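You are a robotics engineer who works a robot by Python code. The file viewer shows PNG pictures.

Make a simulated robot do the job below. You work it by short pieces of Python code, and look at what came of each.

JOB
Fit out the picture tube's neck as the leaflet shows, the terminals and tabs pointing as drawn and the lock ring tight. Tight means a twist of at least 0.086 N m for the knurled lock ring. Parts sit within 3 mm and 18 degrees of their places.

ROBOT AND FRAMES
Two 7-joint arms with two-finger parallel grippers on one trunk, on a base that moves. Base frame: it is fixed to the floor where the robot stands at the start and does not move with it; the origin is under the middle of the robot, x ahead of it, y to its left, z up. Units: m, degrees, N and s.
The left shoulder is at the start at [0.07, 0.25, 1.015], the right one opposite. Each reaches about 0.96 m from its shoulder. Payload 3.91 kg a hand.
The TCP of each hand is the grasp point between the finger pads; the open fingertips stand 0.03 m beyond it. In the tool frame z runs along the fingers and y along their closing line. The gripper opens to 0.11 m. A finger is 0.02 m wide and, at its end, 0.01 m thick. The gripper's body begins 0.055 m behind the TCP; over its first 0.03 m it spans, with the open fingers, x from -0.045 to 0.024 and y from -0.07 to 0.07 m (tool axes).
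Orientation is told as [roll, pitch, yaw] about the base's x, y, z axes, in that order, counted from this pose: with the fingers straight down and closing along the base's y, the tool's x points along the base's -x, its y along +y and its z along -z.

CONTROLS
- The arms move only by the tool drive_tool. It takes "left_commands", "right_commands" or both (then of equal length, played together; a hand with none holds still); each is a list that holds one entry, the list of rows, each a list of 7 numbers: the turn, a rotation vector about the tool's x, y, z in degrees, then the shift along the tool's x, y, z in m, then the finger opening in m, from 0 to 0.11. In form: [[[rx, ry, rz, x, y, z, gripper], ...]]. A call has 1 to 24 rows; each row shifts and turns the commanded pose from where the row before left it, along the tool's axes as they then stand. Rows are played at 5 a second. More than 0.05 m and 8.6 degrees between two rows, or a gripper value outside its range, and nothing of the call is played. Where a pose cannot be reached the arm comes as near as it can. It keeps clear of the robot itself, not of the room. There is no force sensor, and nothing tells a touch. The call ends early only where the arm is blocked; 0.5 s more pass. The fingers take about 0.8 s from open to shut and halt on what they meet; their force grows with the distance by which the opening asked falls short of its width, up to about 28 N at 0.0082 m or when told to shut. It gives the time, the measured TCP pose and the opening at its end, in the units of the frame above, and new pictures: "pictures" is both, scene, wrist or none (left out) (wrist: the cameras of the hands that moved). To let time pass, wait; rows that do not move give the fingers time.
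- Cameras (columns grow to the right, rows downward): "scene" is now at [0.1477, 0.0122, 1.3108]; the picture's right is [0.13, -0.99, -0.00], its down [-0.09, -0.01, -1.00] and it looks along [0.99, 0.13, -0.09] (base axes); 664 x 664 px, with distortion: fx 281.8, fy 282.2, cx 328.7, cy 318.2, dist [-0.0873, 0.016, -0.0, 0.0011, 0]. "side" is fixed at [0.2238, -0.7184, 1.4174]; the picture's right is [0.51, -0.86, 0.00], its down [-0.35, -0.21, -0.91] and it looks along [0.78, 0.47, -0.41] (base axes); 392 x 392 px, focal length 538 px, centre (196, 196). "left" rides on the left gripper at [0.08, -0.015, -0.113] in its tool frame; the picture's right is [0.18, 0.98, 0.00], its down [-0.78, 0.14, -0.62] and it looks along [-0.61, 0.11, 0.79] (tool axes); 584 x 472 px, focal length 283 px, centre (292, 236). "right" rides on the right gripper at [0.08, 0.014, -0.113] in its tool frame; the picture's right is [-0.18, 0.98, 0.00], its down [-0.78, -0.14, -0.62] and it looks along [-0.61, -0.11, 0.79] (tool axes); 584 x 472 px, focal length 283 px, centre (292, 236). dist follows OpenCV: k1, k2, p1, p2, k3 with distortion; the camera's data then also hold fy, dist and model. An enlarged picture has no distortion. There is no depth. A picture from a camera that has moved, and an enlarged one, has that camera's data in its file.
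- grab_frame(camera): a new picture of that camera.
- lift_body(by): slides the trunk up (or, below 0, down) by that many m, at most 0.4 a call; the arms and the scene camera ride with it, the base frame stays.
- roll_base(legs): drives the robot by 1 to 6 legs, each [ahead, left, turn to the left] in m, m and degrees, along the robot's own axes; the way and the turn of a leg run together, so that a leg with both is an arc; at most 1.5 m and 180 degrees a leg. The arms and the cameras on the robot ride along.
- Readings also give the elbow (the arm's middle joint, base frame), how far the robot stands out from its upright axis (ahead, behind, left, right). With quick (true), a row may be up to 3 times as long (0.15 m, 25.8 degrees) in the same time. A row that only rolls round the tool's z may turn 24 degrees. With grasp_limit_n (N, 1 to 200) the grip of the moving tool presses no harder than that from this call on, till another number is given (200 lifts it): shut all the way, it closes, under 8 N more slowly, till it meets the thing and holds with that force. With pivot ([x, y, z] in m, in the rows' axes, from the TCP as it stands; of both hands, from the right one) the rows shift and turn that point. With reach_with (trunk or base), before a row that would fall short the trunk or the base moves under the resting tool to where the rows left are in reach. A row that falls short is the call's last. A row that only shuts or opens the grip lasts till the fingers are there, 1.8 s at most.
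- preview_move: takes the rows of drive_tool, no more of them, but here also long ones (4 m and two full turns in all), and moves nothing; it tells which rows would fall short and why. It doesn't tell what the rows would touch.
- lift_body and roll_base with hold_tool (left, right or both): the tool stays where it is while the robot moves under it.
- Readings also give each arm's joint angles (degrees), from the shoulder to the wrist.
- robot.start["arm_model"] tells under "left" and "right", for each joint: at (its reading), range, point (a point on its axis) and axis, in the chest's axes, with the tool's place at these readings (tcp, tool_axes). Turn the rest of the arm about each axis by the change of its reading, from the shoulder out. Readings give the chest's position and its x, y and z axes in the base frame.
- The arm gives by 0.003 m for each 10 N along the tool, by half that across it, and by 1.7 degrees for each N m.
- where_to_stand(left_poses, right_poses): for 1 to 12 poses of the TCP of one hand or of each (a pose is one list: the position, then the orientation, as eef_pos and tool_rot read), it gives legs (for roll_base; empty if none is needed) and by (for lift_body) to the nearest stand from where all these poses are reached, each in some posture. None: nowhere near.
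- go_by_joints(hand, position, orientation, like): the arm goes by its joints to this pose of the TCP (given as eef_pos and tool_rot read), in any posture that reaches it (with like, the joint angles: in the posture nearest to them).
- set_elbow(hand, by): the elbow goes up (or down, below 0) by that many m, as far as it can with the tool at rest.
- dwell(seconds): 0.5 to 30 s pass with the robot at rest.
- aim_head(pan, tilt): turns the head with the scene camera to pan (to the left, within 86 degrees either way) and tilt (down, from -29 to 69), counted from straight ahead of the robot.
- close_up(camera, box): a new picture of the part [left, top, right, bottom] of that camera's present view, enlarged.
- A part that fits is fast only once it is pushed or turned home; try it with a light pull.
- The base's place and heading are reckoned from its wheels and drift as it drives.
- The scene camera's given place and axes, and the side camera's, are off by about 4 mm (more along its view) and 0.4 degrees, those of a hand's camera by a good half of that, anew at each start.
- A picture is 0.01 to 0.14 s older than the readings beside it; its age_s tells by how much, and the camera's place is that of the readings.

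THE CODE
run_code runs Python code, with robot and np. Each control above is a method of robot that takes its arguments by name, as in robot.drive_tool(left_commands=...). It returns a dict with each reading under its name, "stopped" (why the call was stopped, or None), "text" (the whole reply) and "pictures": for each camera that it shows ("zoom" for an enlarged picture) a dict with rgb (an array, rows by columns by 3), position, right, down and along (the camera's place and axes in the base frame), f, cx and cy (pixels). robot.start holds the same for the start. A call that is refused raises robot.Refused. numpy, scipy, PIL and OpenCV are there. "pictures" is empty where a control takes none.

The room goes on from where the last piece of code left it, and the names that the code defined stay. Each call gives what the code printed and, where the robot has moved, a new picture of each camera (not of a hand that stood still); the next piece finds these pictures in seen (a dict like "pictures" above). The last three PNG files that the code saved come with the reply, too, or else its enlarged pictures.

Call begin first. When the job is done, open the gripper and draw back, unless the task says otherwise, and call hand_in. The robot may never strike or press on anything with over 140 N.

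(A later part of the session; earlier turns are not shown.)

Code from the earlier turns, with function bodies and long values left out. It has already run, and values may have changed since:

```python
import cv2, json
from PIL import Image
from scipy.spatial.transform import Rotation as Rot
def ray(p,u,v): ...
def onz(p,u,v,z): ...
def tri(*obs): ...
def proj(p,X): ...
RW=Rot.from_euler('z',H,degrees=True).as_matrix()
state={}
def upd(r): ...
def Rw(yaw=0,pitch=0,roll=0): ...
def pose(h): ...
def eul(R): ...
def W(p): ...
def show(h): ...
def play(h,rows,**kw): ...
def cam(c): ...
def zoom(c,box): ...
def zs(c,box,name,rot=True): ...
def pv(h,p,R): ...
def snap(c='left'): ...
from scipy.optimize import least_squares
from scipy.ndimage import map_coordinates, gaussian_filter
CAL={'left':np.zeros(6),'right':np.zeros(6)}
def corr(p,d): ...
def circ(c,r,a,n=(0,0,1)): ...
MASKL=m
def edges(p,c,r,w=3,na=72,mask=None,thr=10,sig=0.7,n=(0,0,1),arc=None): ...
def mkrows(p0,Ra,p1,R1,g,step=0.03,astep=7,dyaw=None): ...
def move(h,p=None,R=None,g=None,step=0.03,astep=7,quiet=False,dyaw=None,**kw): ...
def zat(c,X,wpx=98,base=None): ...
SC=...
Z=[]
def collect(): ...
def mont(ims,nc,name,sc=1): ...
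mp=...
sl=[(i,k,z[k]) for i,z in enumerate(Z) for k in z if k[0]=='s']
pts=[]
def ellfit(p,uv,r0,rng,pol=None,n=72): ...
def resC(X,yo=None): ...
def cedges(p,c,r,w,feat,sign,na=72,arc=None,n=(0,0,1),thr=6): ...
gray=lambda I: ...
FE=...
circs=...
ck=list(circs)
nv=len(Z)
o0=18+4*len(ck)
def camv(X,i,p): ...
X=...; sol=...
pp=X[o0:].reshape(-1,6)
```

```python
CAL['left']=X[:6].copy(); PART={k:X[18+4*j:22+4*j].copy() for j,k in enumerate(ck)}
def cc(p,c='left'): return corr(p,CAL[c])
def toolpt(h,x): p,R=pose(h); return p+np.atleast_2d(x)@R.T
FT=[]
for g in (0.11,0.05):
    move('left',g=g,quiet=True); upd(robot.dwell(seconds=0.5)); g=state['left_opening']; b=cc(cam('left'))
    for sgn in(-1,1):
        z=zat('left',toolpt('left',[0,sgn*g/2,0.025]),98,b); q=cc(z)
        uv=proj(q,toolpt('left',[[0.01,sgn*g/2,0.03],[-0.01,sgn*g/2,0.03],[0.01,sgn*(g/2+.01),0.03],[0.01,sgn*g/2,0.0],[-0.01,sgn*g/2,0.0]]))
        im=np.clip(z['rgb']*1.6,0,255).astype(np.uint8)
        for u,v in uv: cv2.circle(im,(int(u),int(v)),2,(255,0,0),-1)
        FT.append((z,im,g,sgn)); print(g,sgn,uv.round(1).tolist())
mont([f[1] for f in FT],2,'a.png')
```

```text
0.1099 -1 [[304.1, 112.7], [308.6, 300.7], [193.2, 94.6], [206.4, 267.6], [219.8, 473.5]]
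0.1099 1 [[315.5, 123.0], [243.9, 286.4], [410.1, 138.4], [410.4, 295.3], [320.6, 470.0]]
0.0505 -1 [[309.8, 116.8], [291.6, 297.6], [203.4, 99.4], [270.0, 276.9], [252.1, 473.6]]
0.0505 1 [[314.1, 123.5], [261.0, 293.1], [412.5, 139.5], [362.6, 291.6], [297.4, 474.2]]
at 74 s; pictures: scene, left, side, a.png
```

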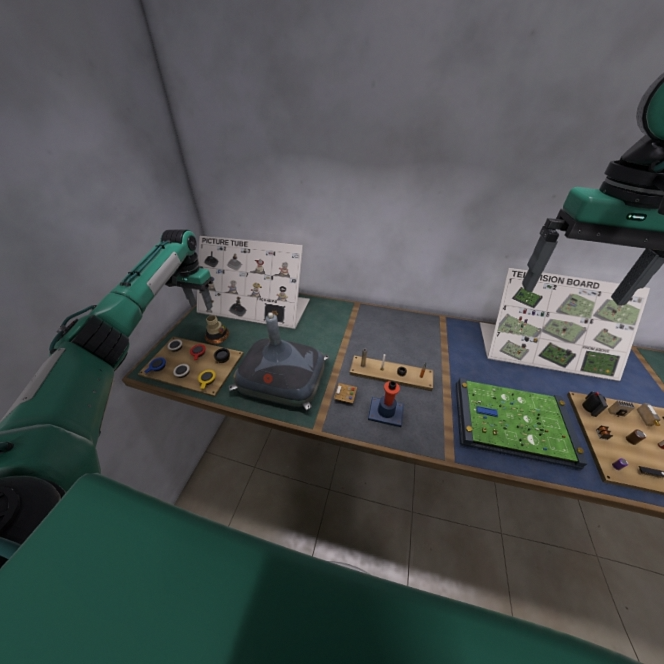

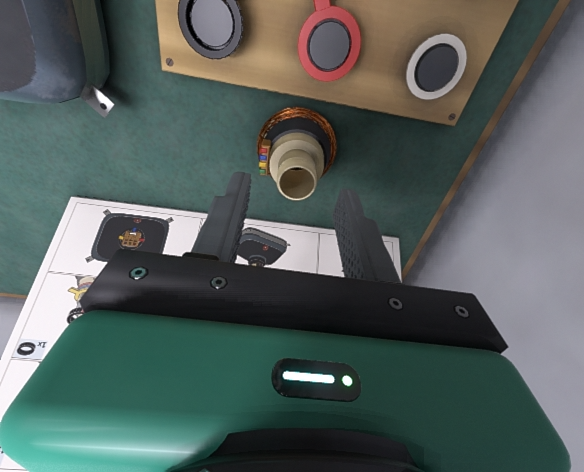

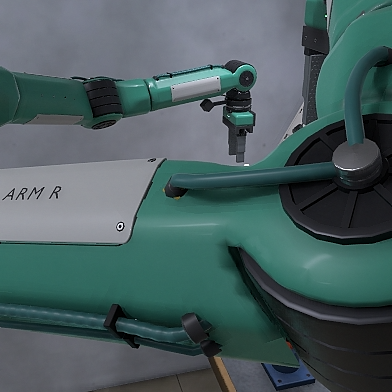

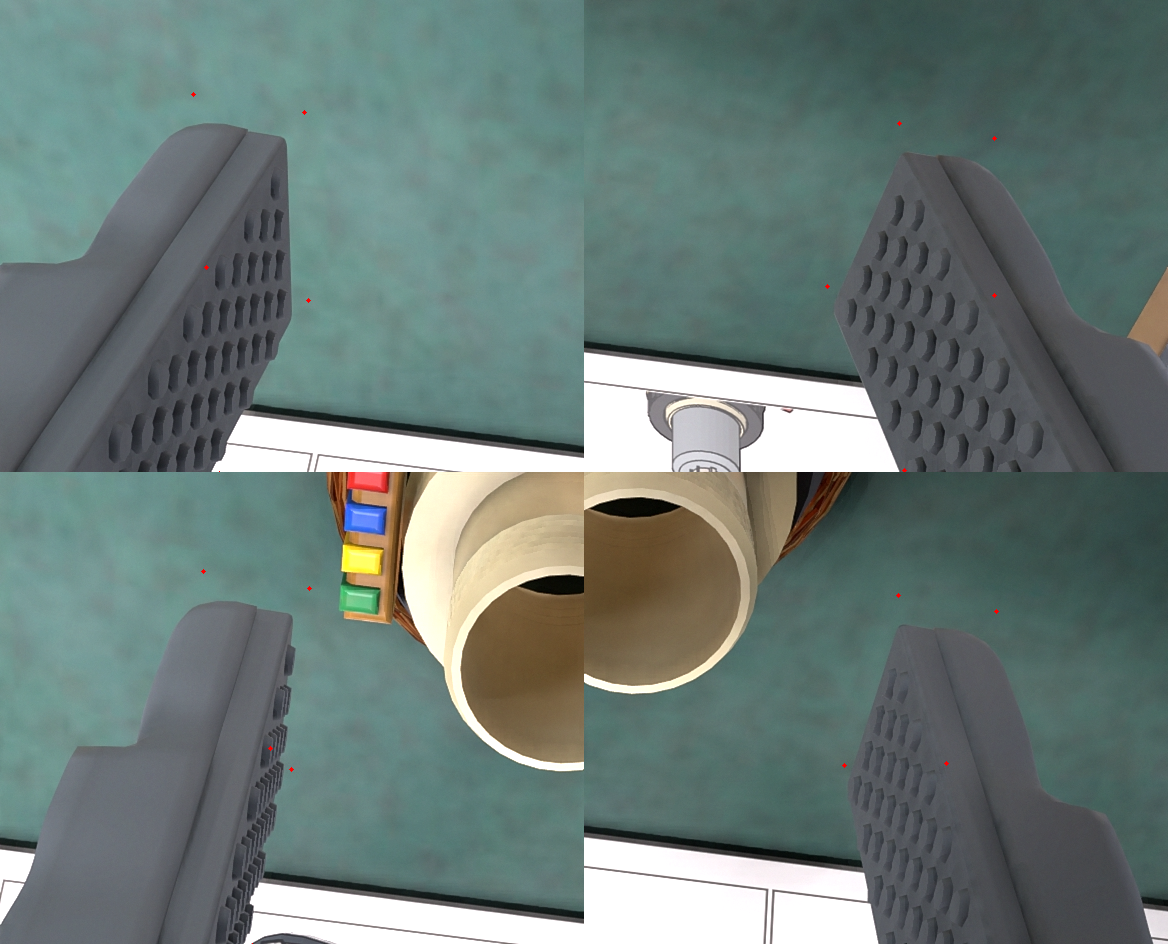

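```python
def totool(q,tool):
    p,R=tool; o=dict(q); o['position']=R.T@(q['position']-p)
    for k in('right','down','along'): o[k]=R.T@q[k]
    return o
def sh(q,dy): o=dict(q); o['position']=q['position']-np.array([0,dy,0]); return o
T=[sh(totool(cc(f[0]),f[0]['tool']),f[3]*f[2]/2) for f in FT]
print(tri((T[0],286,139),(T[2],293,142)),tri((T[1],321,152),(T[3],318,154)))
print(tri((T[0],291,323),(T[2],283,322)),tri((T[1],251,312),(T[3],265,313)))
# matching by template for precise depth
for a,b,(u,v),(u2,v2) in [(0,2,(247,129),(257,134)),(1,3,(356,156),(354,157))]:
    print(tri((T[a],u,v),(T[b],u2,v2)))
print(totool(cc(FT[0][0]),FT[0][0]['tool'])['position'])
```

```text
(array([ 0.008 , -0.0012,  0.0281]), [3.1390353002550215e-05, 3.139035300253054e-05]) (array([0.0082, 0.0006, 0.0275]), [6.012262146109992e-05, 6.0122621461105455e-05])
(array([-0.0093, -0.0002,  0.0243]), [5.95895845405042e-05, 5.958958454050222e-05]) (array([-0.0103,  0.    ,  0.0262]), [0.000288574211056727, 0.00028857421105673176])
(array([ 0.0086, -0.0046,  0.0276]), [3.4877156256501104e-05, 3.487715625651051e-05])
(array([0.0085, 0.0041, 0.0273]), [6.585167624649562e-06, 6.585167624652898e-06])
[ 0.0811 -0.0161 -0.1186]
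at 74 s; pictures: none, as the robot has not moved
```

```python
NK=np.array([1.04,0.635,1.012])
move('left',[1.06,0.88,1.12],Rw(0,0),g=0.11)
N=[];NB=[]
def necks():
    b=cam('left'); NB.append(cc(b)); N.append(cc(zat('left',NK,130,b)))
move('left',[1.04,0.635,1.12],Rw(0,0)); necks()
move('left',[1.02,0.635,1.075],Rw(0,0)); necks()
move('left',[1.04,0.635,1.09],Rw(80,0)); necks()
move('left',[1.04,0.635,1.09],Rw(130,0)); necks()
move('left',[1.04,0.635,1.09],Rw(-80,0)); necks()
move('left',[1.04,0.635,1.09],Rw(-130,0)); necks()
mont(N,3,'a.png');mont([b['rgb'][:300] for b in NB],3,'b.png')
```

```text
left p [1.06   0.8799 1.1222] rpy [ 0.2 -0.2 -0.2] open 0.1093 elbow [0.708 0.908 1.186] q [79.6, 58.4, -56.4, 70.9, 75.7, -110.9, 7.5] t 75.4
left p [1.041  0.6332 1.1201] rpy [ 0.1 -0.2 -0.2] open 0.1093 elbow [0.763 0.862 1.21 ] q [87.3, 49.1, -72.5, 93.7, 88.8, -105.4, 43.4] t 77.7
left p [1.018  0.6341 1.0762] rpy [0.  0.3 0.4] open 0.1093 elbow [0.745 0.877 1.194] q [82.9, 52.1, -73.0, 99.0, 87.5, -102.0, 45.8] t 78.5
left p [1.0414 0.637  1.0882] rpy [ 0.2  0.2 79.6] open 0.1093 elbow [0.761 0.868 1.196] q [85.1, 49.7, -73.0, 94.0, 87.8, -103.3, 122.6] t 81.3
left p [1.0389 0.6352 1.0894] rpy [ -0.1   0.3 130.3] open 0.1093 elbow [0.768 0.856 1.156] q [75.5, 47.1, -59.0, 94.7, 81.0, -110.3, 172.9] t 83.6
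left p [1.0387 0.636  1.0919] rpy [ -0.1   0.4 -79.8] open 0.1093 elbow [0.757 0.868 1.201] q [84.4, 49.7, -72.6, 94.4, 87.0, -103.4, -36.6] t 91.4
left p [1.0403 0.6337 1.0877] rpy [  -0.1    0.  -130.1] open 0.1093 elbow [0.758 0.864 1.197] q [85.4, 49.7, -74.0, 94.2, 87.9, -102.6, -86.9] t 93.5
at 93 s; pictures: scene, left, side, a.png, b.png
```

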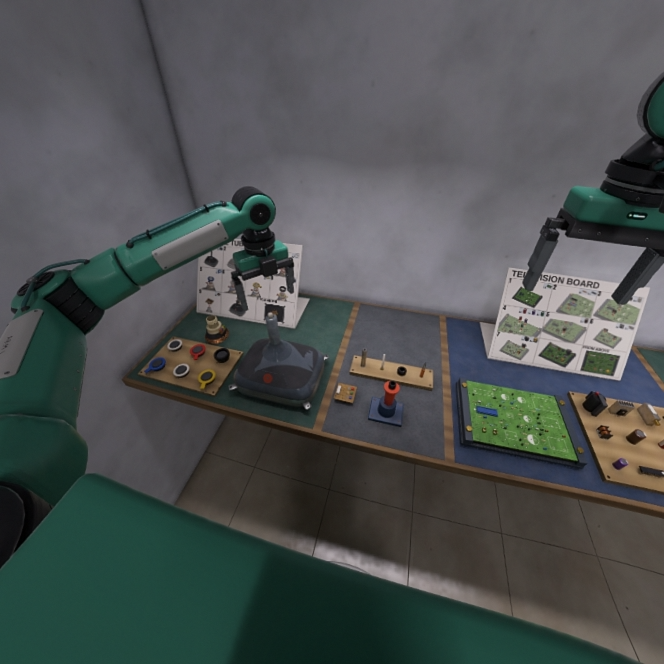

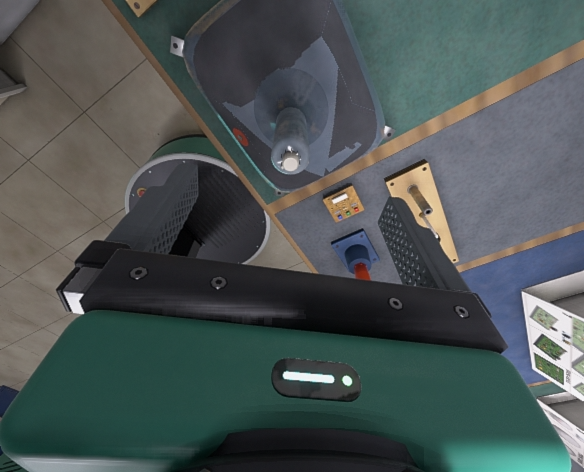

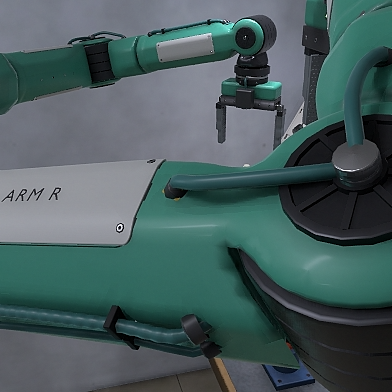

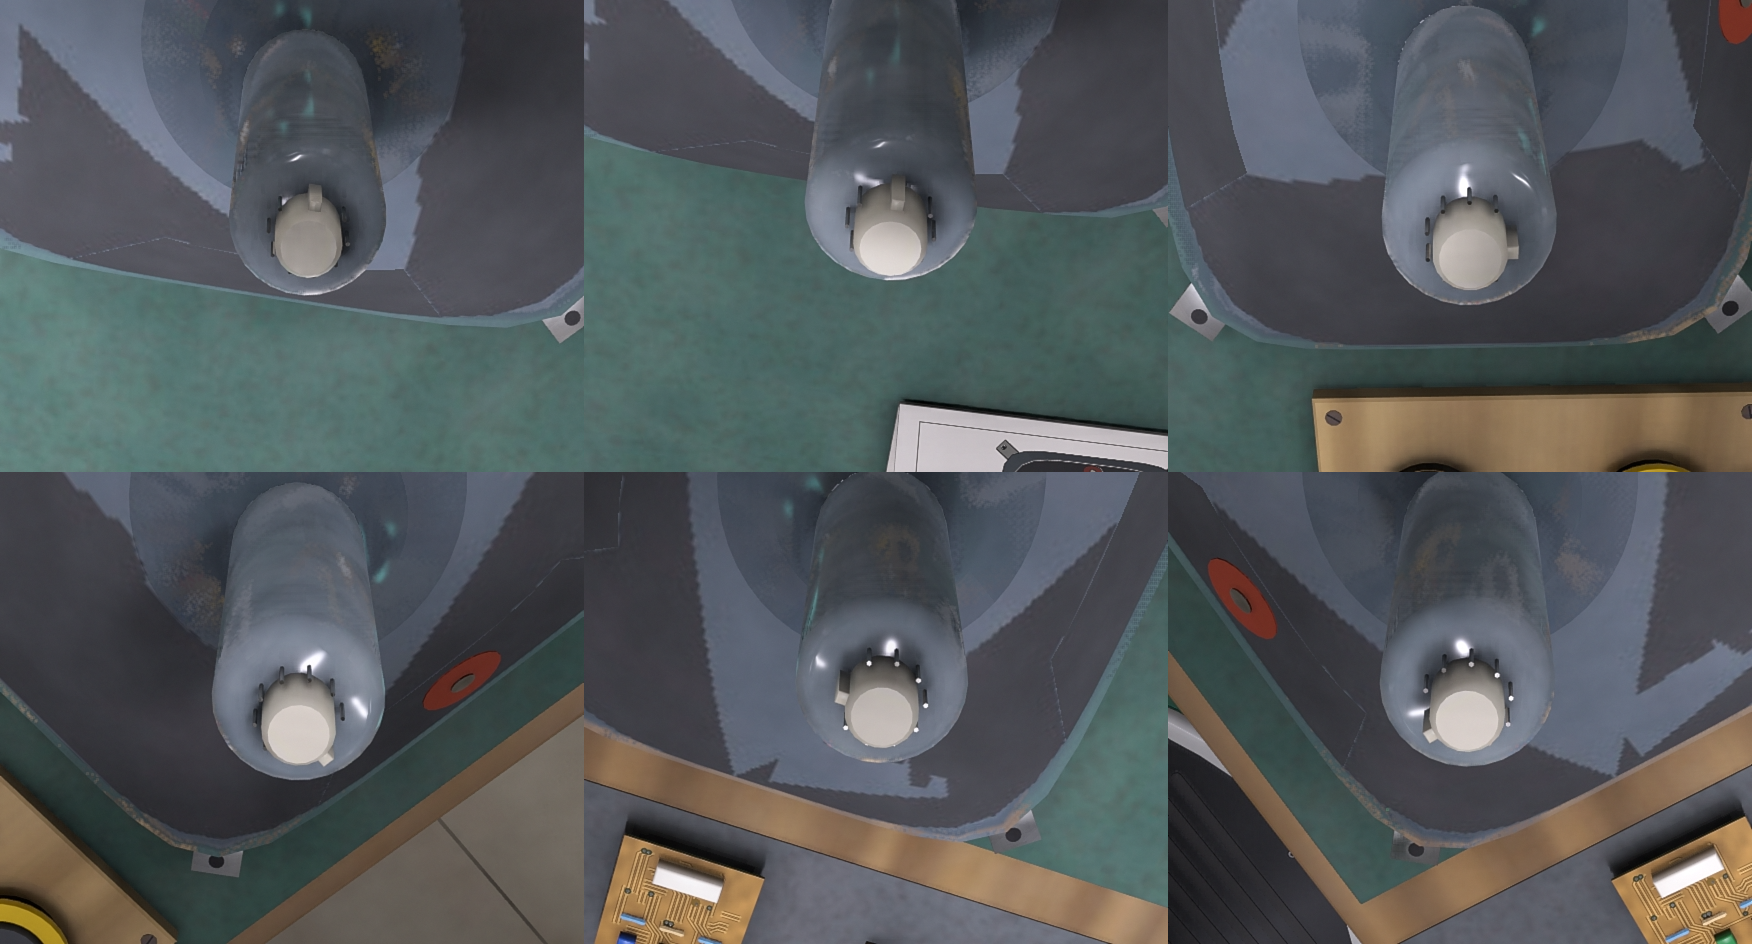

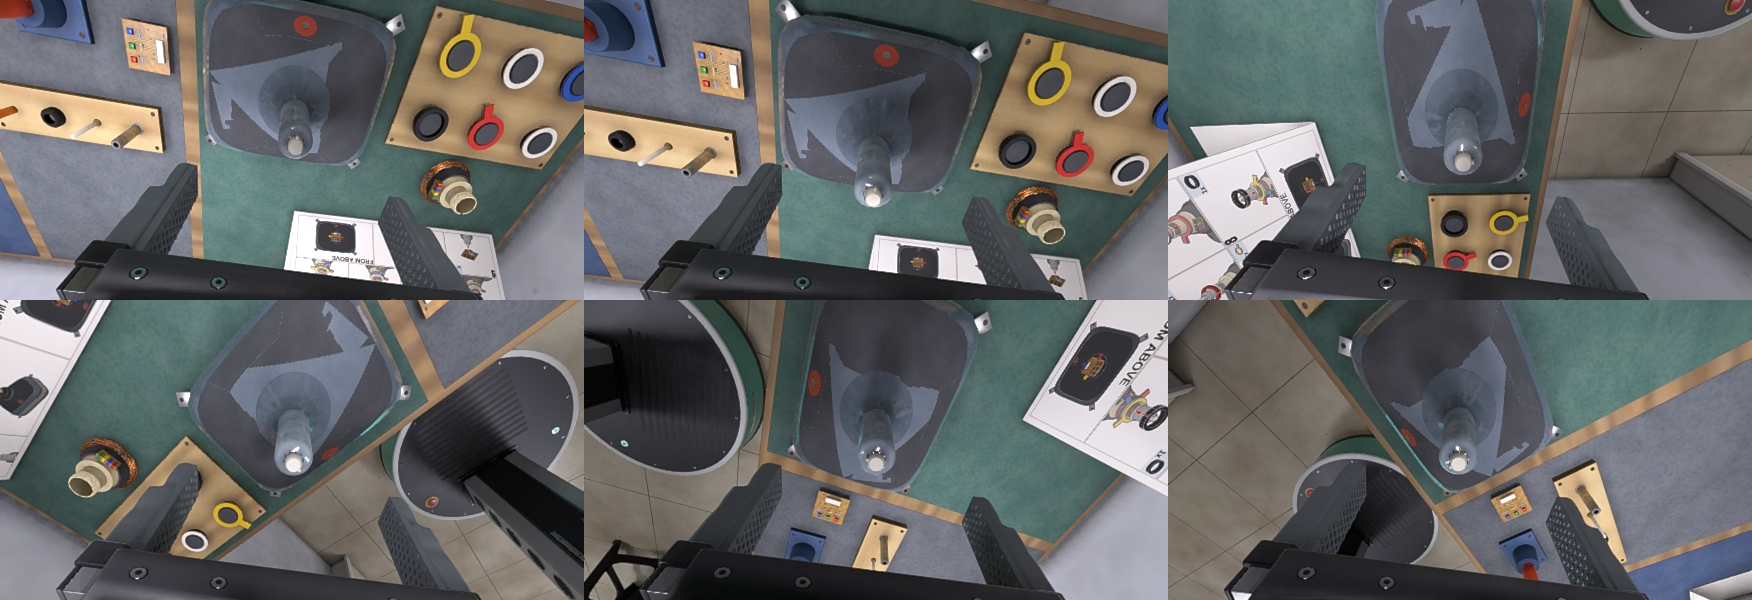

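```python
sp=[(307,248),(890-584,249),(1469-1168,259),(298,735-472),(881-584,717-472),(1467-1168,721-472)]
x,e=tri(*[(n,*uv) for n,uv in zip(N,sp)]);print('spigot top',x,np.round(e,4)); SPG=x
def fitc(views,c,r,feat,sign,ws=(8,5,3),arc=None,fixz=False,fixr=False,verbose=True,thr=6,n=(0,0,1)):
    x=np.r_[c,r]
    for w in ws:
        ob=[]
        for q in views:
            ar=None
            if arc is not None:
                d=x[:3]-q['position']; a0=np.degrees(np.arctan2(d[1],d[0])); ar=(a0+arc[0],a0+arc[1])
            e=cedges(q,x[:3],x[3],w,feat,sign,arc=ar,thr=thr,n=n)
            if len(e)>6: ob.append((q,e))
        def rs(y,per=False):
            o=[((proj(q,circ(y[:3],y[3],e[:,0],n))-e[:,1:3])*e[:,3:5]).sum(1)/q['f']*np.dot(y[:3]-q['position'],q['along'])*1000 for q,e in ob]
            if per: return o
            return np.concatenate(o+[[(y[2]-c[2])*(1e6 if fixz else 1),(y[3]-r)*(1e6 if fixr else 1)]])
        x=least_squares(rs,x,loss='cauchy',f_scale=0.15,x_scale=0.001).x
    if verbose: print('fit',x,[ (len(a),round(float(np.median(abs(a))),2)) for a in rs(x,True)])
    return x
def draw(q,cs,name=None,gain=1,n=(0,0,1)):
    im=np.clip(q['rgb']*float(gain),0,255).astype(np.uint8).copy()
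    for c in cs:
        for u,v in proj(q,circ(c[:3],c[3],np.linspace(0,2*np.pi,60,endpoint=False),n)):
            if abs(u)<5000 and abs(v)<5000: cv2.circle(im,(int(u),int(v)),1,(0,255,0),-1)
    if name: Image.fromarray(im).save(name)
    return im
for n_,uv,hw in zip(N,sp,[27,30,33,33,33,33]): print(np.linalg.norm(onz(n_,uv[0]+hw,uv[1],SPG[2])-onz(n_,*uv,SPG[2])))
LUG=[tri((NB[0],393,24),(NB[1],982-584,51),(NB[4],793-584,429-300))[0]]
print('lug FL',tri((NB[0],393,24),(NB[1],982-584,51),(N[2],1730-1168,309),(NB[5],176,46)))
print('lug BL',tri((N[0],572,318),(N[2],1199-1168,316),(NB[3],183,98),(NB[4],982-584,21)))
print('lug FR',tri((NB[1],790-584,10),(NB[3],405,92),(N[5],1415-1168,849-472)))
print('anode',tri((NB[0],305,26),(NB[1],886-584,55),(N[3],462,682-472),(N[5],1241-1168,600-472)))
# neck width
print([np.linalg.norm(onz(N[i],a,v,SPG[2]-0.018)-onz(N[i],b,v,SPG[2]-0.018))/2 for i,a,b,v in[(0,230,385,218),(1,806-584,977-584,207),(2,1382-1168,1556-1168,222)]])
mont([draw(n_,[np.r_[SPG,0.005],np.r_[SPG-[0,0,0.015],0.0145],np.r_[SPG-[0,0,0.10],0.0145]]) for n_ in N],3,'a.png')
```

```text
spigot top [1.0396 0.6359 1.0171] [0.0005 0.0002 0.0004 0.0004 0.0001 0.0006]
0.004739306423691063
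0.004780364537114991
0.005192191873752582
0.005251057398477001
0.0052682777408541845
0.005181327181626424
lug FL (array([0.9456, 0.7494, 0.7943]), [0.0037850213065030052, 0.0016241268014157344, 0.0030662650315312514, 0.002445304076860462])
lug BL (array([1.1318, 0.7549, 0.7901]), [0.0015754449262895206, 0.0017171781498476568, 0.001736379229465392, 0.0027486066671497484])
lug FR (array([0.9488, 0.5211, 0.7967]), [0.003932952098842267, 0.0022937645861966257, 0.0019528778450301266])
anode (array([0.9654, 0.635 , 0.8516]), [0.00022403286967673553, 0.0006830580579092355, 0.00043847589177534456, 0.00034465621209452964])
[np.float64(0.014508619189341303), np.float64(0.014677201666918225), np.float64(0.014713117734262277)]
at 93 s; pictures: a.png
```

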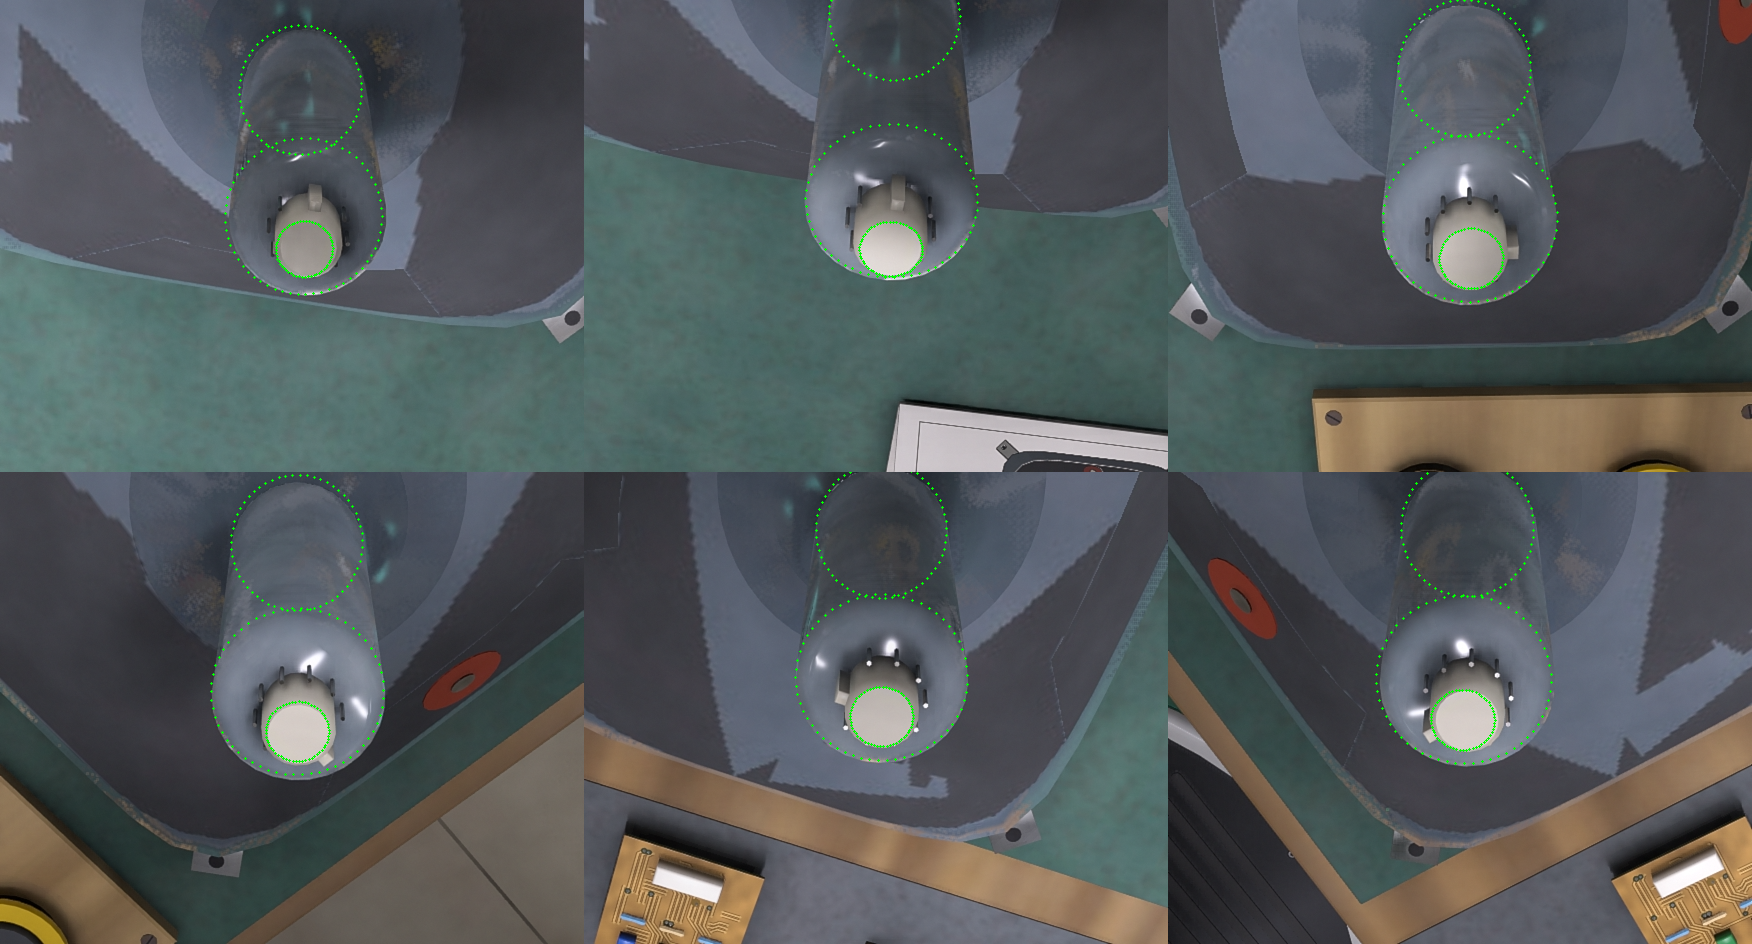

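```python
AX=np.array([1.0396,0.6359])
YV=[camv(X,i,z['yoke']) for i,z in enumerate(Z) if 'yoke' in z]
yc=PART['yoke']
def m7(i,u,v): return (YV[i],u/0.7-584*(i%3),v/0.7-472*(i//3))
for nm,o in {'red':[m7(0,123,55),m7(1,492,201),m7(2,920,238),m7(3,139,419),m7(4,666,343),m7(6,100,731)],'green':[m7(0,117,87),m7(1,546,218),m7(2,983,236),m7(3,137,457),m7(4,598,345),m7(6,96,797)]}.items():
    x,e=tri(*o); print(nm,x,np.round(e,4),x-yc[:3])
def yk(z,r): return np.r_[yc[:2],z,r]
cs=[yk(yc[2],0.017),yk(yc[2]-0.034,0.026),yk(yc[2]-0.048,0.026),yk(yc[2]-0.05,0.0151),yk(0.766,0.04)]
mont([draw(q,cs) for q in YV],3,'a.png')
```

```text
red [1.1401 0.9046 0.8088] [0.0003 0.0003 0.0003 0.0001 0.0003 0.0002] [-0.0089 -0.0329 -0.0375]
green [1.1612 0.9054 0.8086] [0.0004 0.0002 0.0002 0.0003 0.0003 0.0002] [ 0.0123 -0.032  -0.0376]
at 93 s; pictures: a.png
```

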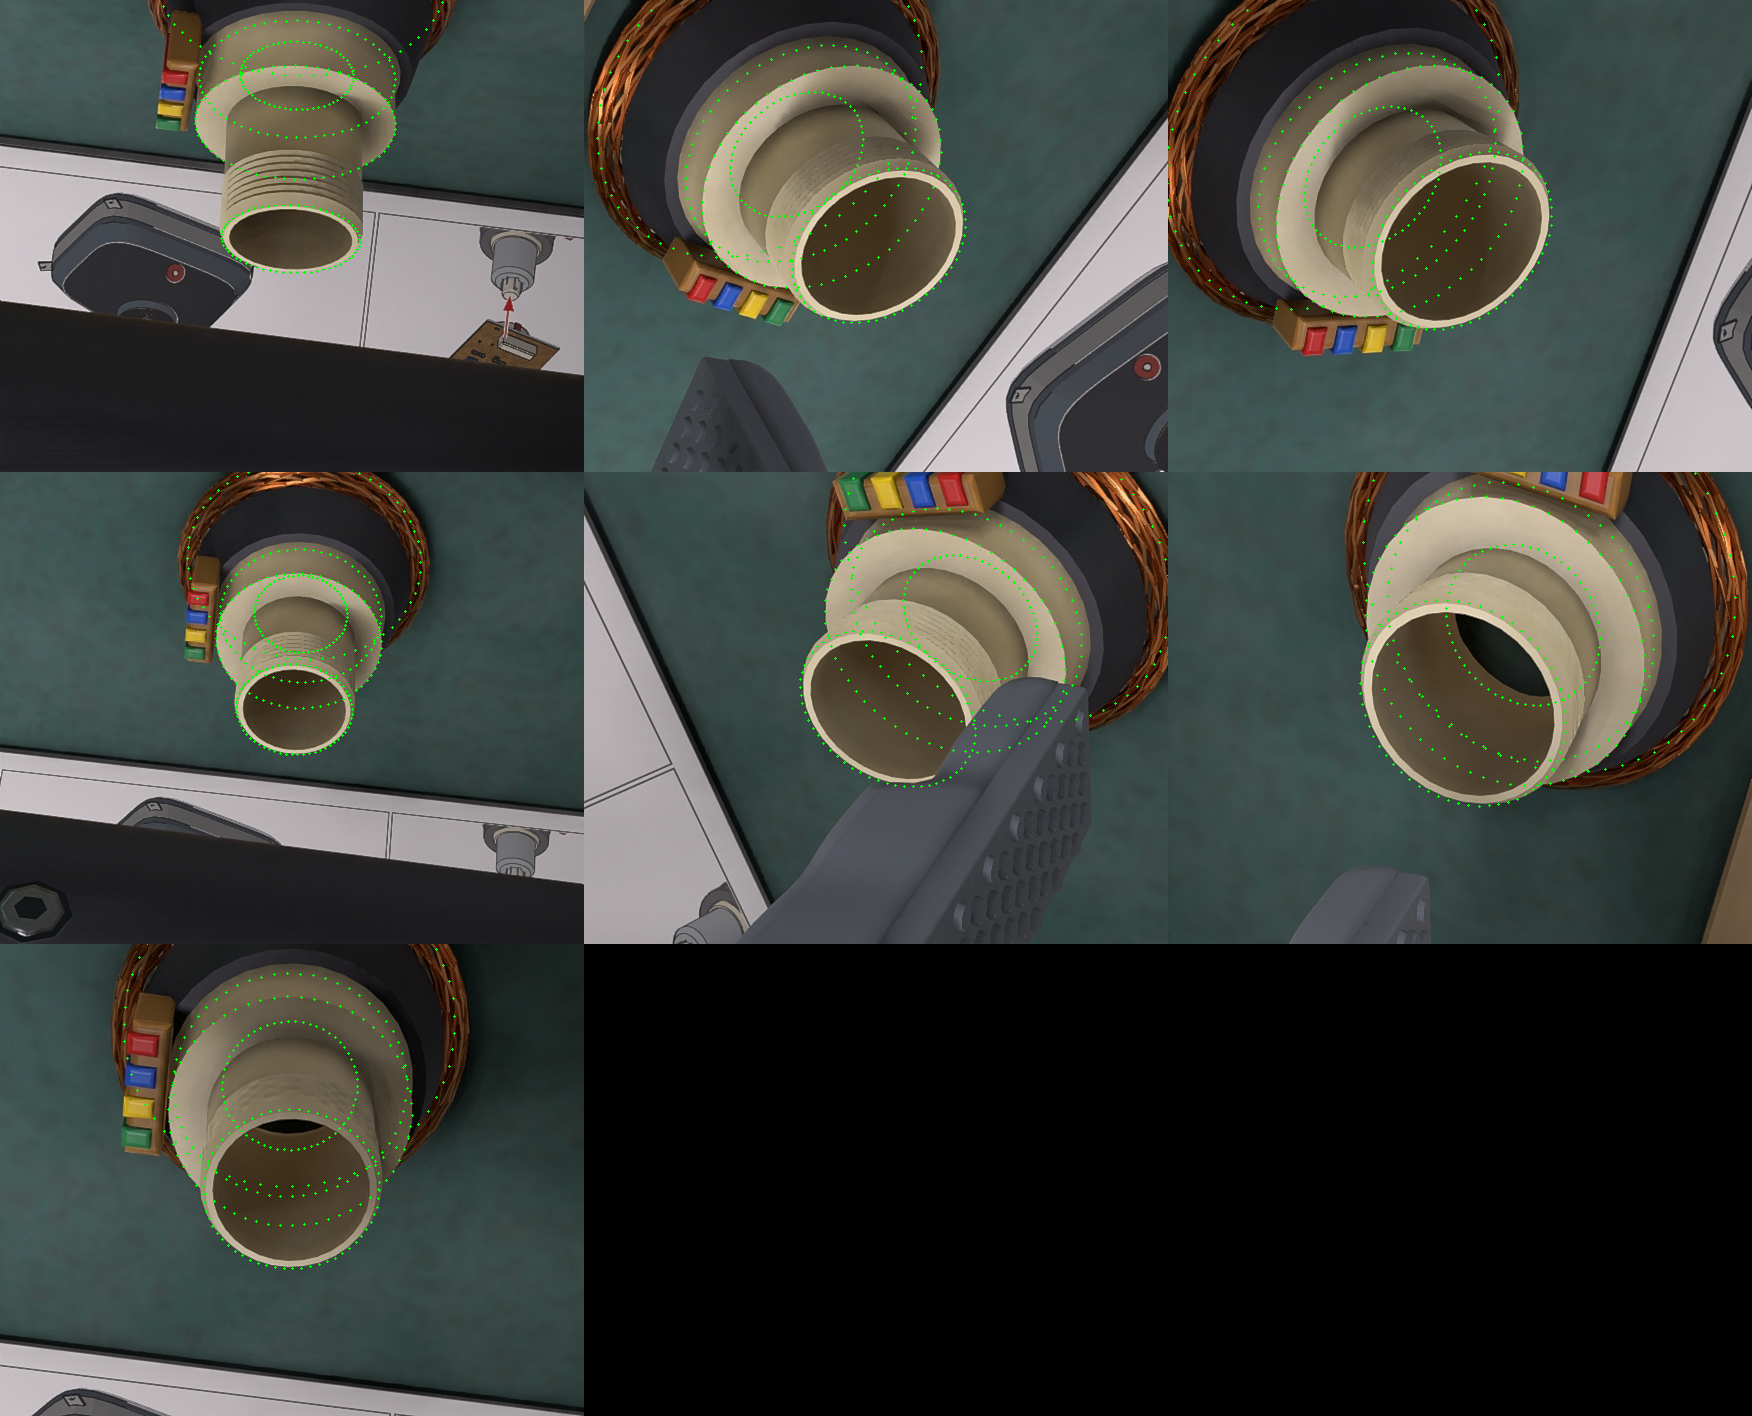

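```python
move('left',[1.04,0.70,1.13],Rw(0,0))
pv('right',[0.98,0.30,1.15],Rw(70,-45))
pv('right',[1.04,0.40,1.03],Rw(90,-70))
show('right')
```

```text
left p [1.0396 0.701  1.1308] rpy [-0.3 -0.1  0.3] open 0.1093 elbow [0.734 0.887 1.209] q [87.5, 54.2, -70.3, 90.4, 88.6, -107.4, 35.3] t 97.7
every row is in reach
right hand would fall short: row 3 (row 3: joint 7 at its end (1 is at the shoulder); short by 0.1 m and 29.0 degrees; another posture of the arm reaches the last pose; with reach_with the robot looks for a place from which the rows are in reach)
right p [0.9347 0.1031 1.276 ] rpy [-0.1  0.1  0.6] open 0.1098 elbow [ 0.78  -0.194  1.303] q [106.3, 44.8, -71.5, 104.3, -69.7, 115.3, -114.0] t 97.7
at 98 s; pictures: scene, left, side
```

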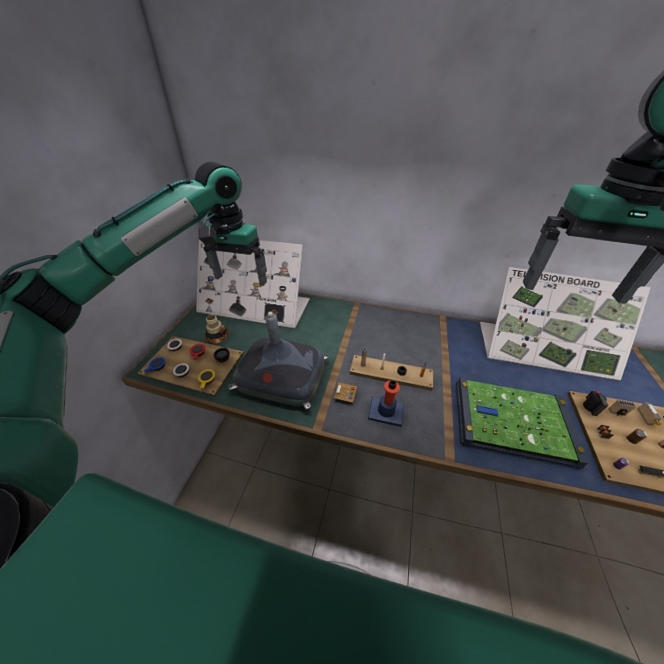

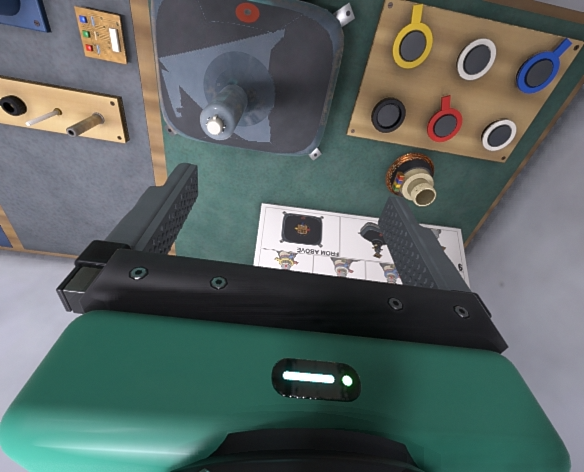

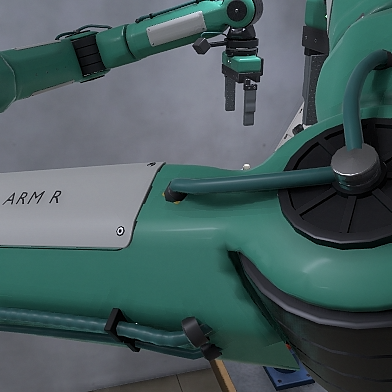

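```python
def gbj(h,p,R,like=None):
    kw={} if like is None else {'like':like}
    r=upd(robot.go_by_joints(hand=h,position=[float(a) for a in RW@np.array(p)],orientation=[float(a) for a in eul(RW@R)],**kw)); 
    if r['stopped']: print(r['text'])
    show(h)
gbj('right',[0.98,0.25,1.22],Rw(90,-70))
pv('right',[1.04,0.40,1.04],Rw(90,-70))
```

```text
right p [0.9801 0.2512 1.2194] rpy [  0.  -70.   90.2] open 0.1098 elbow [ 0.746 -0.215  1.338] q [118.1, 48.8, -115.7, 107.9, -5.7, 36.3, 102.4] t 103.0
every row is in reach
at 103 s; pictures: scene, right, side
```

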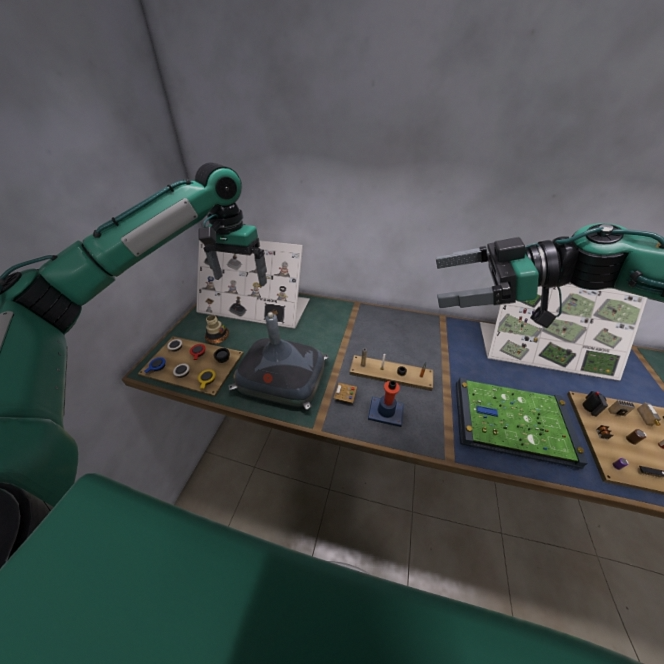

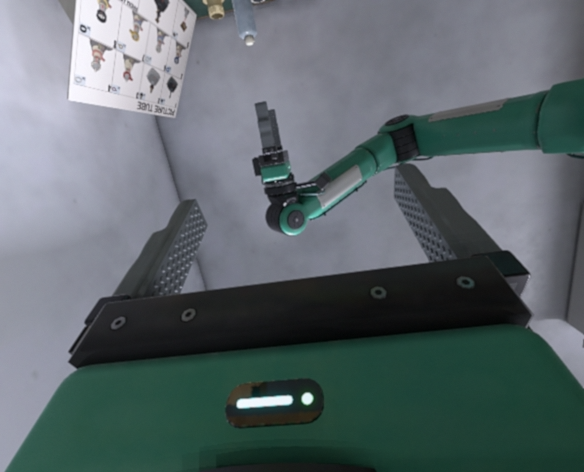

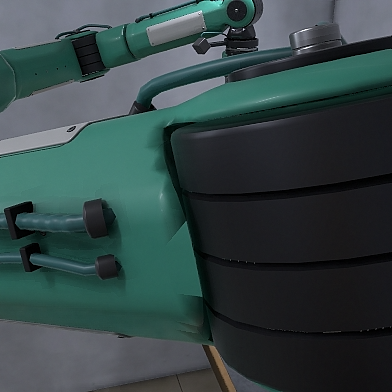

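```python
move('right',[1.04,0.41,1.04],Rw(90,-66))
def rz(Xp,wpx=130,cal=True):
    z=zat('right',Xp,wpx); return cc(z,'right') if cal else z
def up(im,c='right'): return np.ascontiguousarray(im[::-1,::-1])
RZ0=rz([*AX,0.97],150,cal=False)
Image.fromarray(draw(RZ0,[np.r_[SPG,0.005],np.r_[AX,1.002,0.0145],np.r_[AX,0.917,0.0145]])).save('a.png')
move('left',[1.10,0.88,1.10],Rw(0,0))
move('left',[1.149,0.9375,0.92],Rw(90,0))
```

```text
right p [1.0389 0.4088 1.0393] rpy [  0.2 -66.1  89.6] open 0.1098 elbow [ 0.864 -0.069  1.253] q [96.3, 24.2, -113.3, 90.5, -6.9, 23.4, 93.0] t 106.1
left p [1.1027 0.8782 1.1011] rpy [-0.5  0.1 -0. ] open 0.1093 elbow [0.737 0.888 1.211] q [86.5, 54.3, -70.6, 61.1, 80.3, -103.2, 4.7] t 108.0
left p [1.1483 0.9392 0.9185] rpy [ 0.  -0.4 89.9] open 0.1093 elbow [0.791 0.821 1.143] q [74.4, 40.6, -65.4, 27.8, 71.6, -85.7, 74.6] t 111.6
at 112 s; pictures: scene, right, left, side, a.png
```

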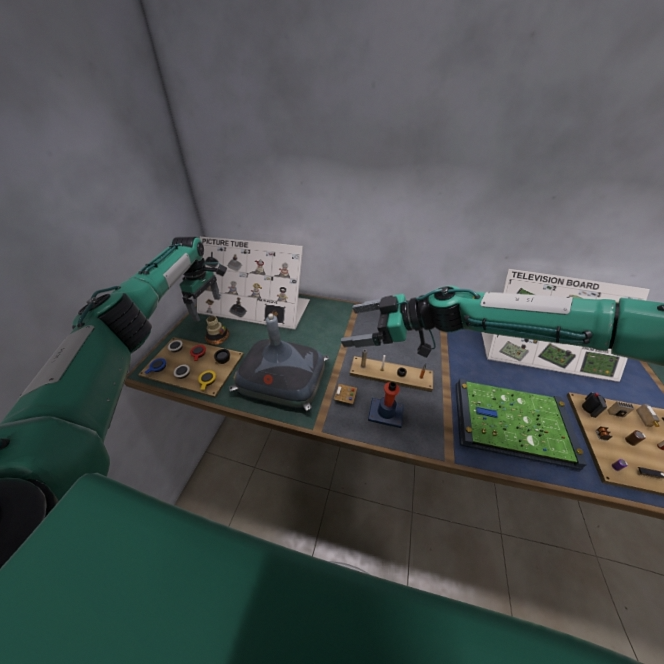

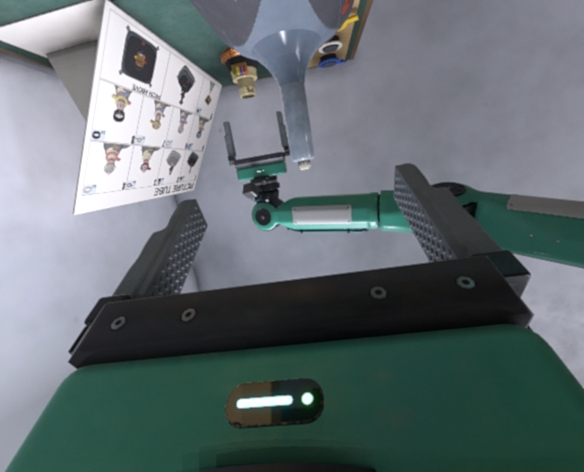

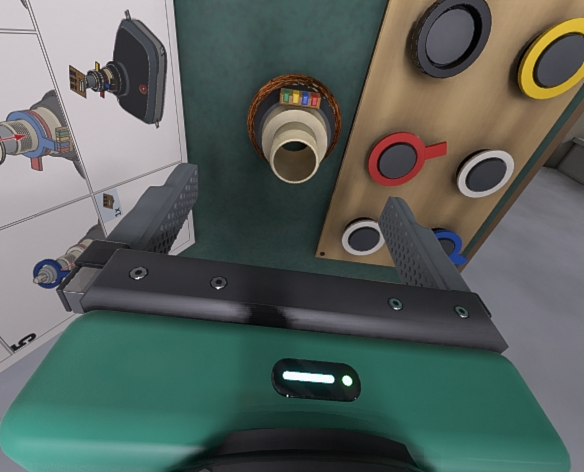

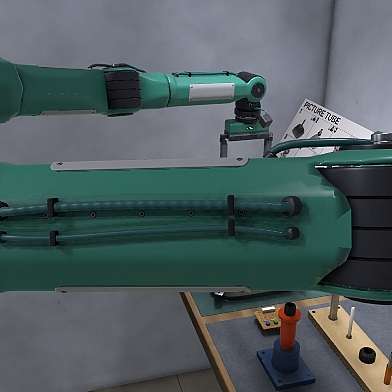

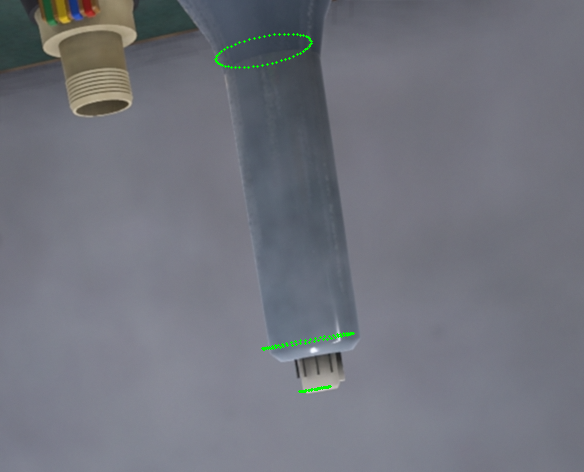

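```python
SCR=X[6:18].reshape(4,3).copy()
move('left',[1.10,0.93,0.97],Rw(45,0))
r=upd(robot.roll_base(legs=[[0.06,0,0]],hold_tool='both')); print(r['stopped'],state['robot x, y, heading']); show('left');show('right')
def screwobs():
    b=cc(cam('left')); out=[]
    for i in range(4):
        u,v=proj(b,SCR[i])[0]
        if 15<u<570 and 15<v<300 and not MASKL[int(v),int(u)]:
            q=cc(zat('left',SCR[i],98,b)); uv=proj(q,SCR[i])[0]
            f=gaussian_filter(q['rgb'][...,0].astype(float)-q['rgb'][...,2],4)
            c,e=ellfit(q,uv,0,(7,34)); out.append((i,q,c)); print(i,((onz(q,*c,SCR[i][2])-SCR[i])*1000).round(2),np.round(e[1],1))
    return out
so=[]
move('left',[1.02,0.93,1.02],Rw(0,0)); so+=screwobs()
move('left',[1.05,0.92,0.98],Rw(90,0)); so+=screwobs()
```

```text
left p [1.0997 0.9312 0.9704] rpy [-0.2 -0.2 45.2] open 0.1093 elbow [0.726 0.887 1.151] q [71.6, 54.0, -62.6, 54.1, 74.1, -93.0, 41.6] t 114.2
None [0.5658, -0.1106, -44.1]
left p [1.1022 0.9292 0.9714] rpy [-0.1 -0.1 45.1] open 0.1093 elbow [0.726 0.924 1.153] q [68.0, 64.6, -63.8, 70.4, 79.1, -92.1, 48.0] t 116.0
right p [1.0416 0.4055 1.0412] rpy [  0.3 -66.   89.3] open 0.1098 elbow [ 0.918 -0.093  1.257] q [98.4, 27.2, -115.0, 102.4, -7.0, 14.9, 93.7] t 116.0
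left p [1.0194 0.9287 1.0194] rpy [ 0.1 -0.2 -0.2] open 0.1093 elbow [0.651 0.958 1.181] q [66.2, 77.6, -61.3, 87.6, 84.5, -94.8, 7.8] t 118.0
0 [1.8  1.04 0.  ] [36.1 51.7]
1 [2.09 0.91 0.  ] [25.  31.1]
2 [1.83 0.37 0.  ] [28.  34.1]
left p [1.0504 0.9211 0.9796] rpy [ 0.2  0.  90. ] open 0.1093 elbow [0.677 0.951 1.159] q [62.8, 72.1, -60.4, 82.3, 81.4, -92.4, 97.5] t 120.9
0 [-0.01  2.67  0.  ] [47.8 53.5]
1 [-0.27  1.38  0.  ] [48.7 52.7]
at 121 s; pictures: scene, left, side, 212_zoom.png, 215_zoom.png, 216_zoom.png
```

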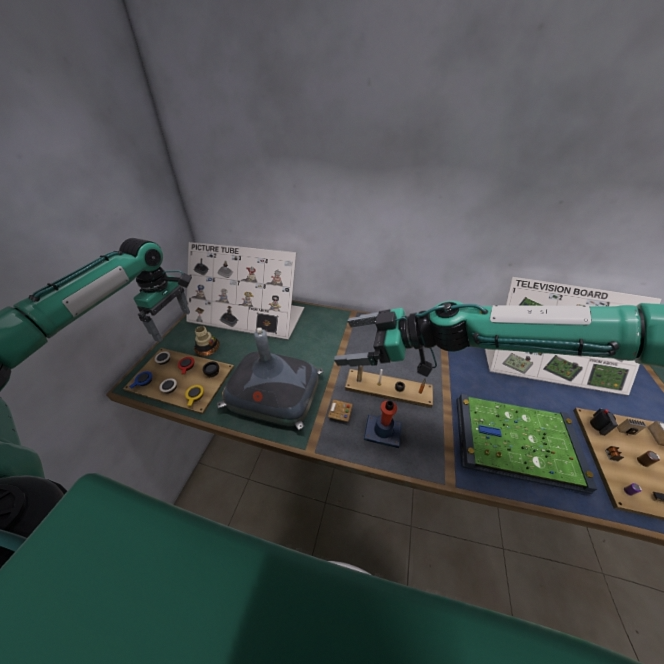

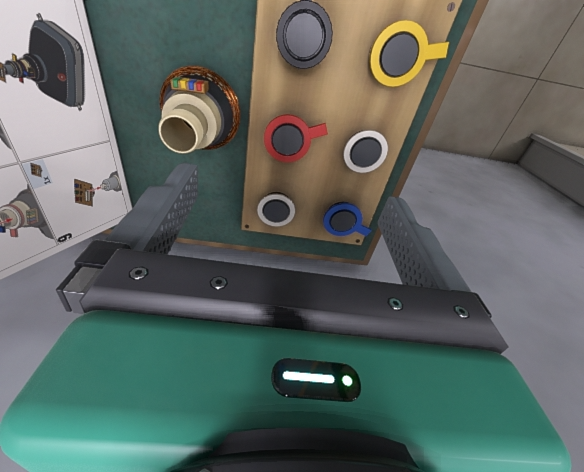

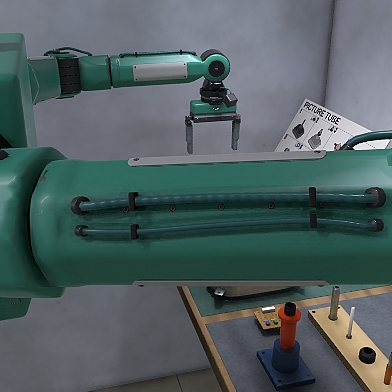

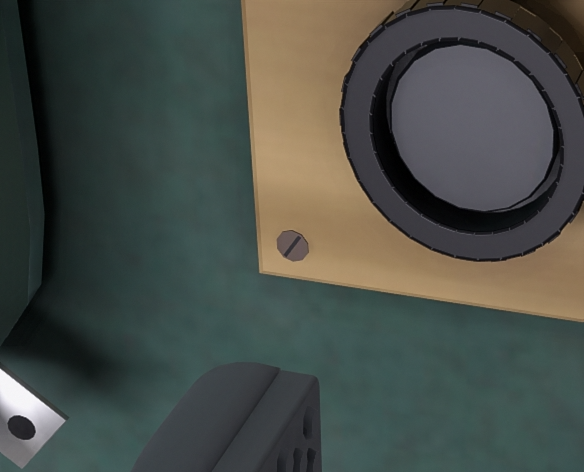

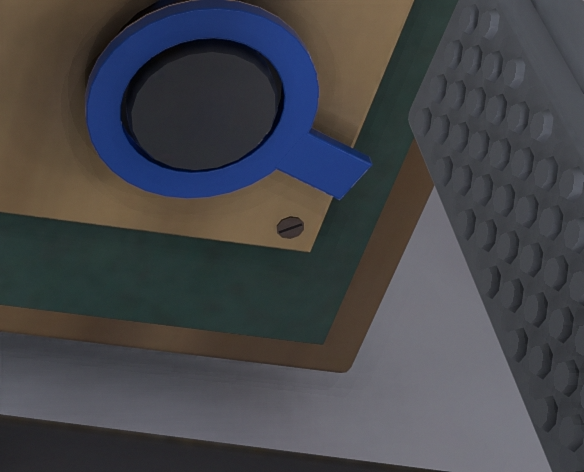

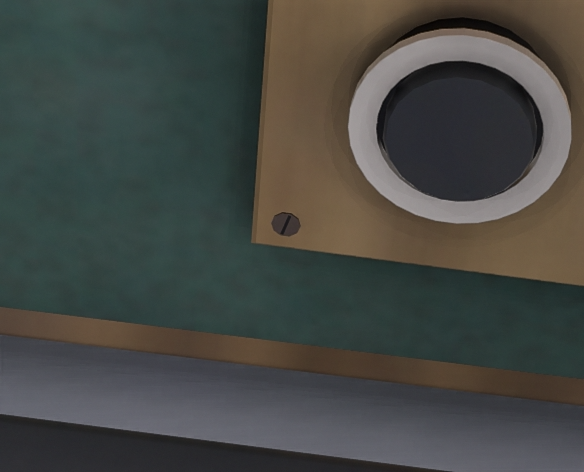

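```python
OFF=np.array([0.0018,0.0008,0])
for k in PART: PART[k][:3]+=OFF
AX=AX+OFF[:2]
def fine(h,p,R,tol=0.0004,n=3,**kw):
    move(h,p,R,quiet=True,**kw)
    for i in range(n):
        p1,R1=pose(h)
        if np.linalg.norm(p1-p)<tol and np.degrees(Rot.from_matrix(R1.T@R).magnitude())<0.3: break
        move(h,p,R,quiet=True)
    show(h)
def lz(Xp,wpx=130): return cc(zat('left',Xp,wpx))
yc=PART['yoke'].copy()
vs=[]
fine('left',np.r_[yc[:2],0.92],Rw(0)); vs.append(lz(yc[:3]))
fine('left',np.r_[yc[:2],0.90],Rw(92.8)); vs.append(lz(yc[:3],150))
for v in vs: fitc([v],yc[:3],yc[3],gray,1,ws=(14,8,4),fixz=True)
y2=fitc(vs,yc[:3],yc[3],gray,1,ws=(14,8,4))
mont([draw(v,[y2]) for v in vs],2,'a.png')
```

```text
left p [1.1495 0.938  0.9184] rpy [0.4 0.  0.1] open 0.1093 elbow [0.778 0.889 1.137] q [68.2, 55.2, -66.0, 54.0, 76.2, -87.2, -3.9] t 126.1
left p [1.1507 0.938  0.8993] rpy [ 0.   0.  92.6] open 0.1093 elbow [0.777 0.887 1.12 ] q [65.4, 54.2, -62.9, 52.9, 74.8, -86.6, 87.8] t 131.9
fit [1.1512 0.9377 0.8462 0.0151] [(72, 0.02)]
fit [1.1495 0.9378 0.8462 0.015 ] [(72, 0.04)]
fit [1.1503 0.9375 0.8483 0.015 ] [(72, 0.02), (40, 0.34)]
at 132 s; pictures: scene, left, side, a.png
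```

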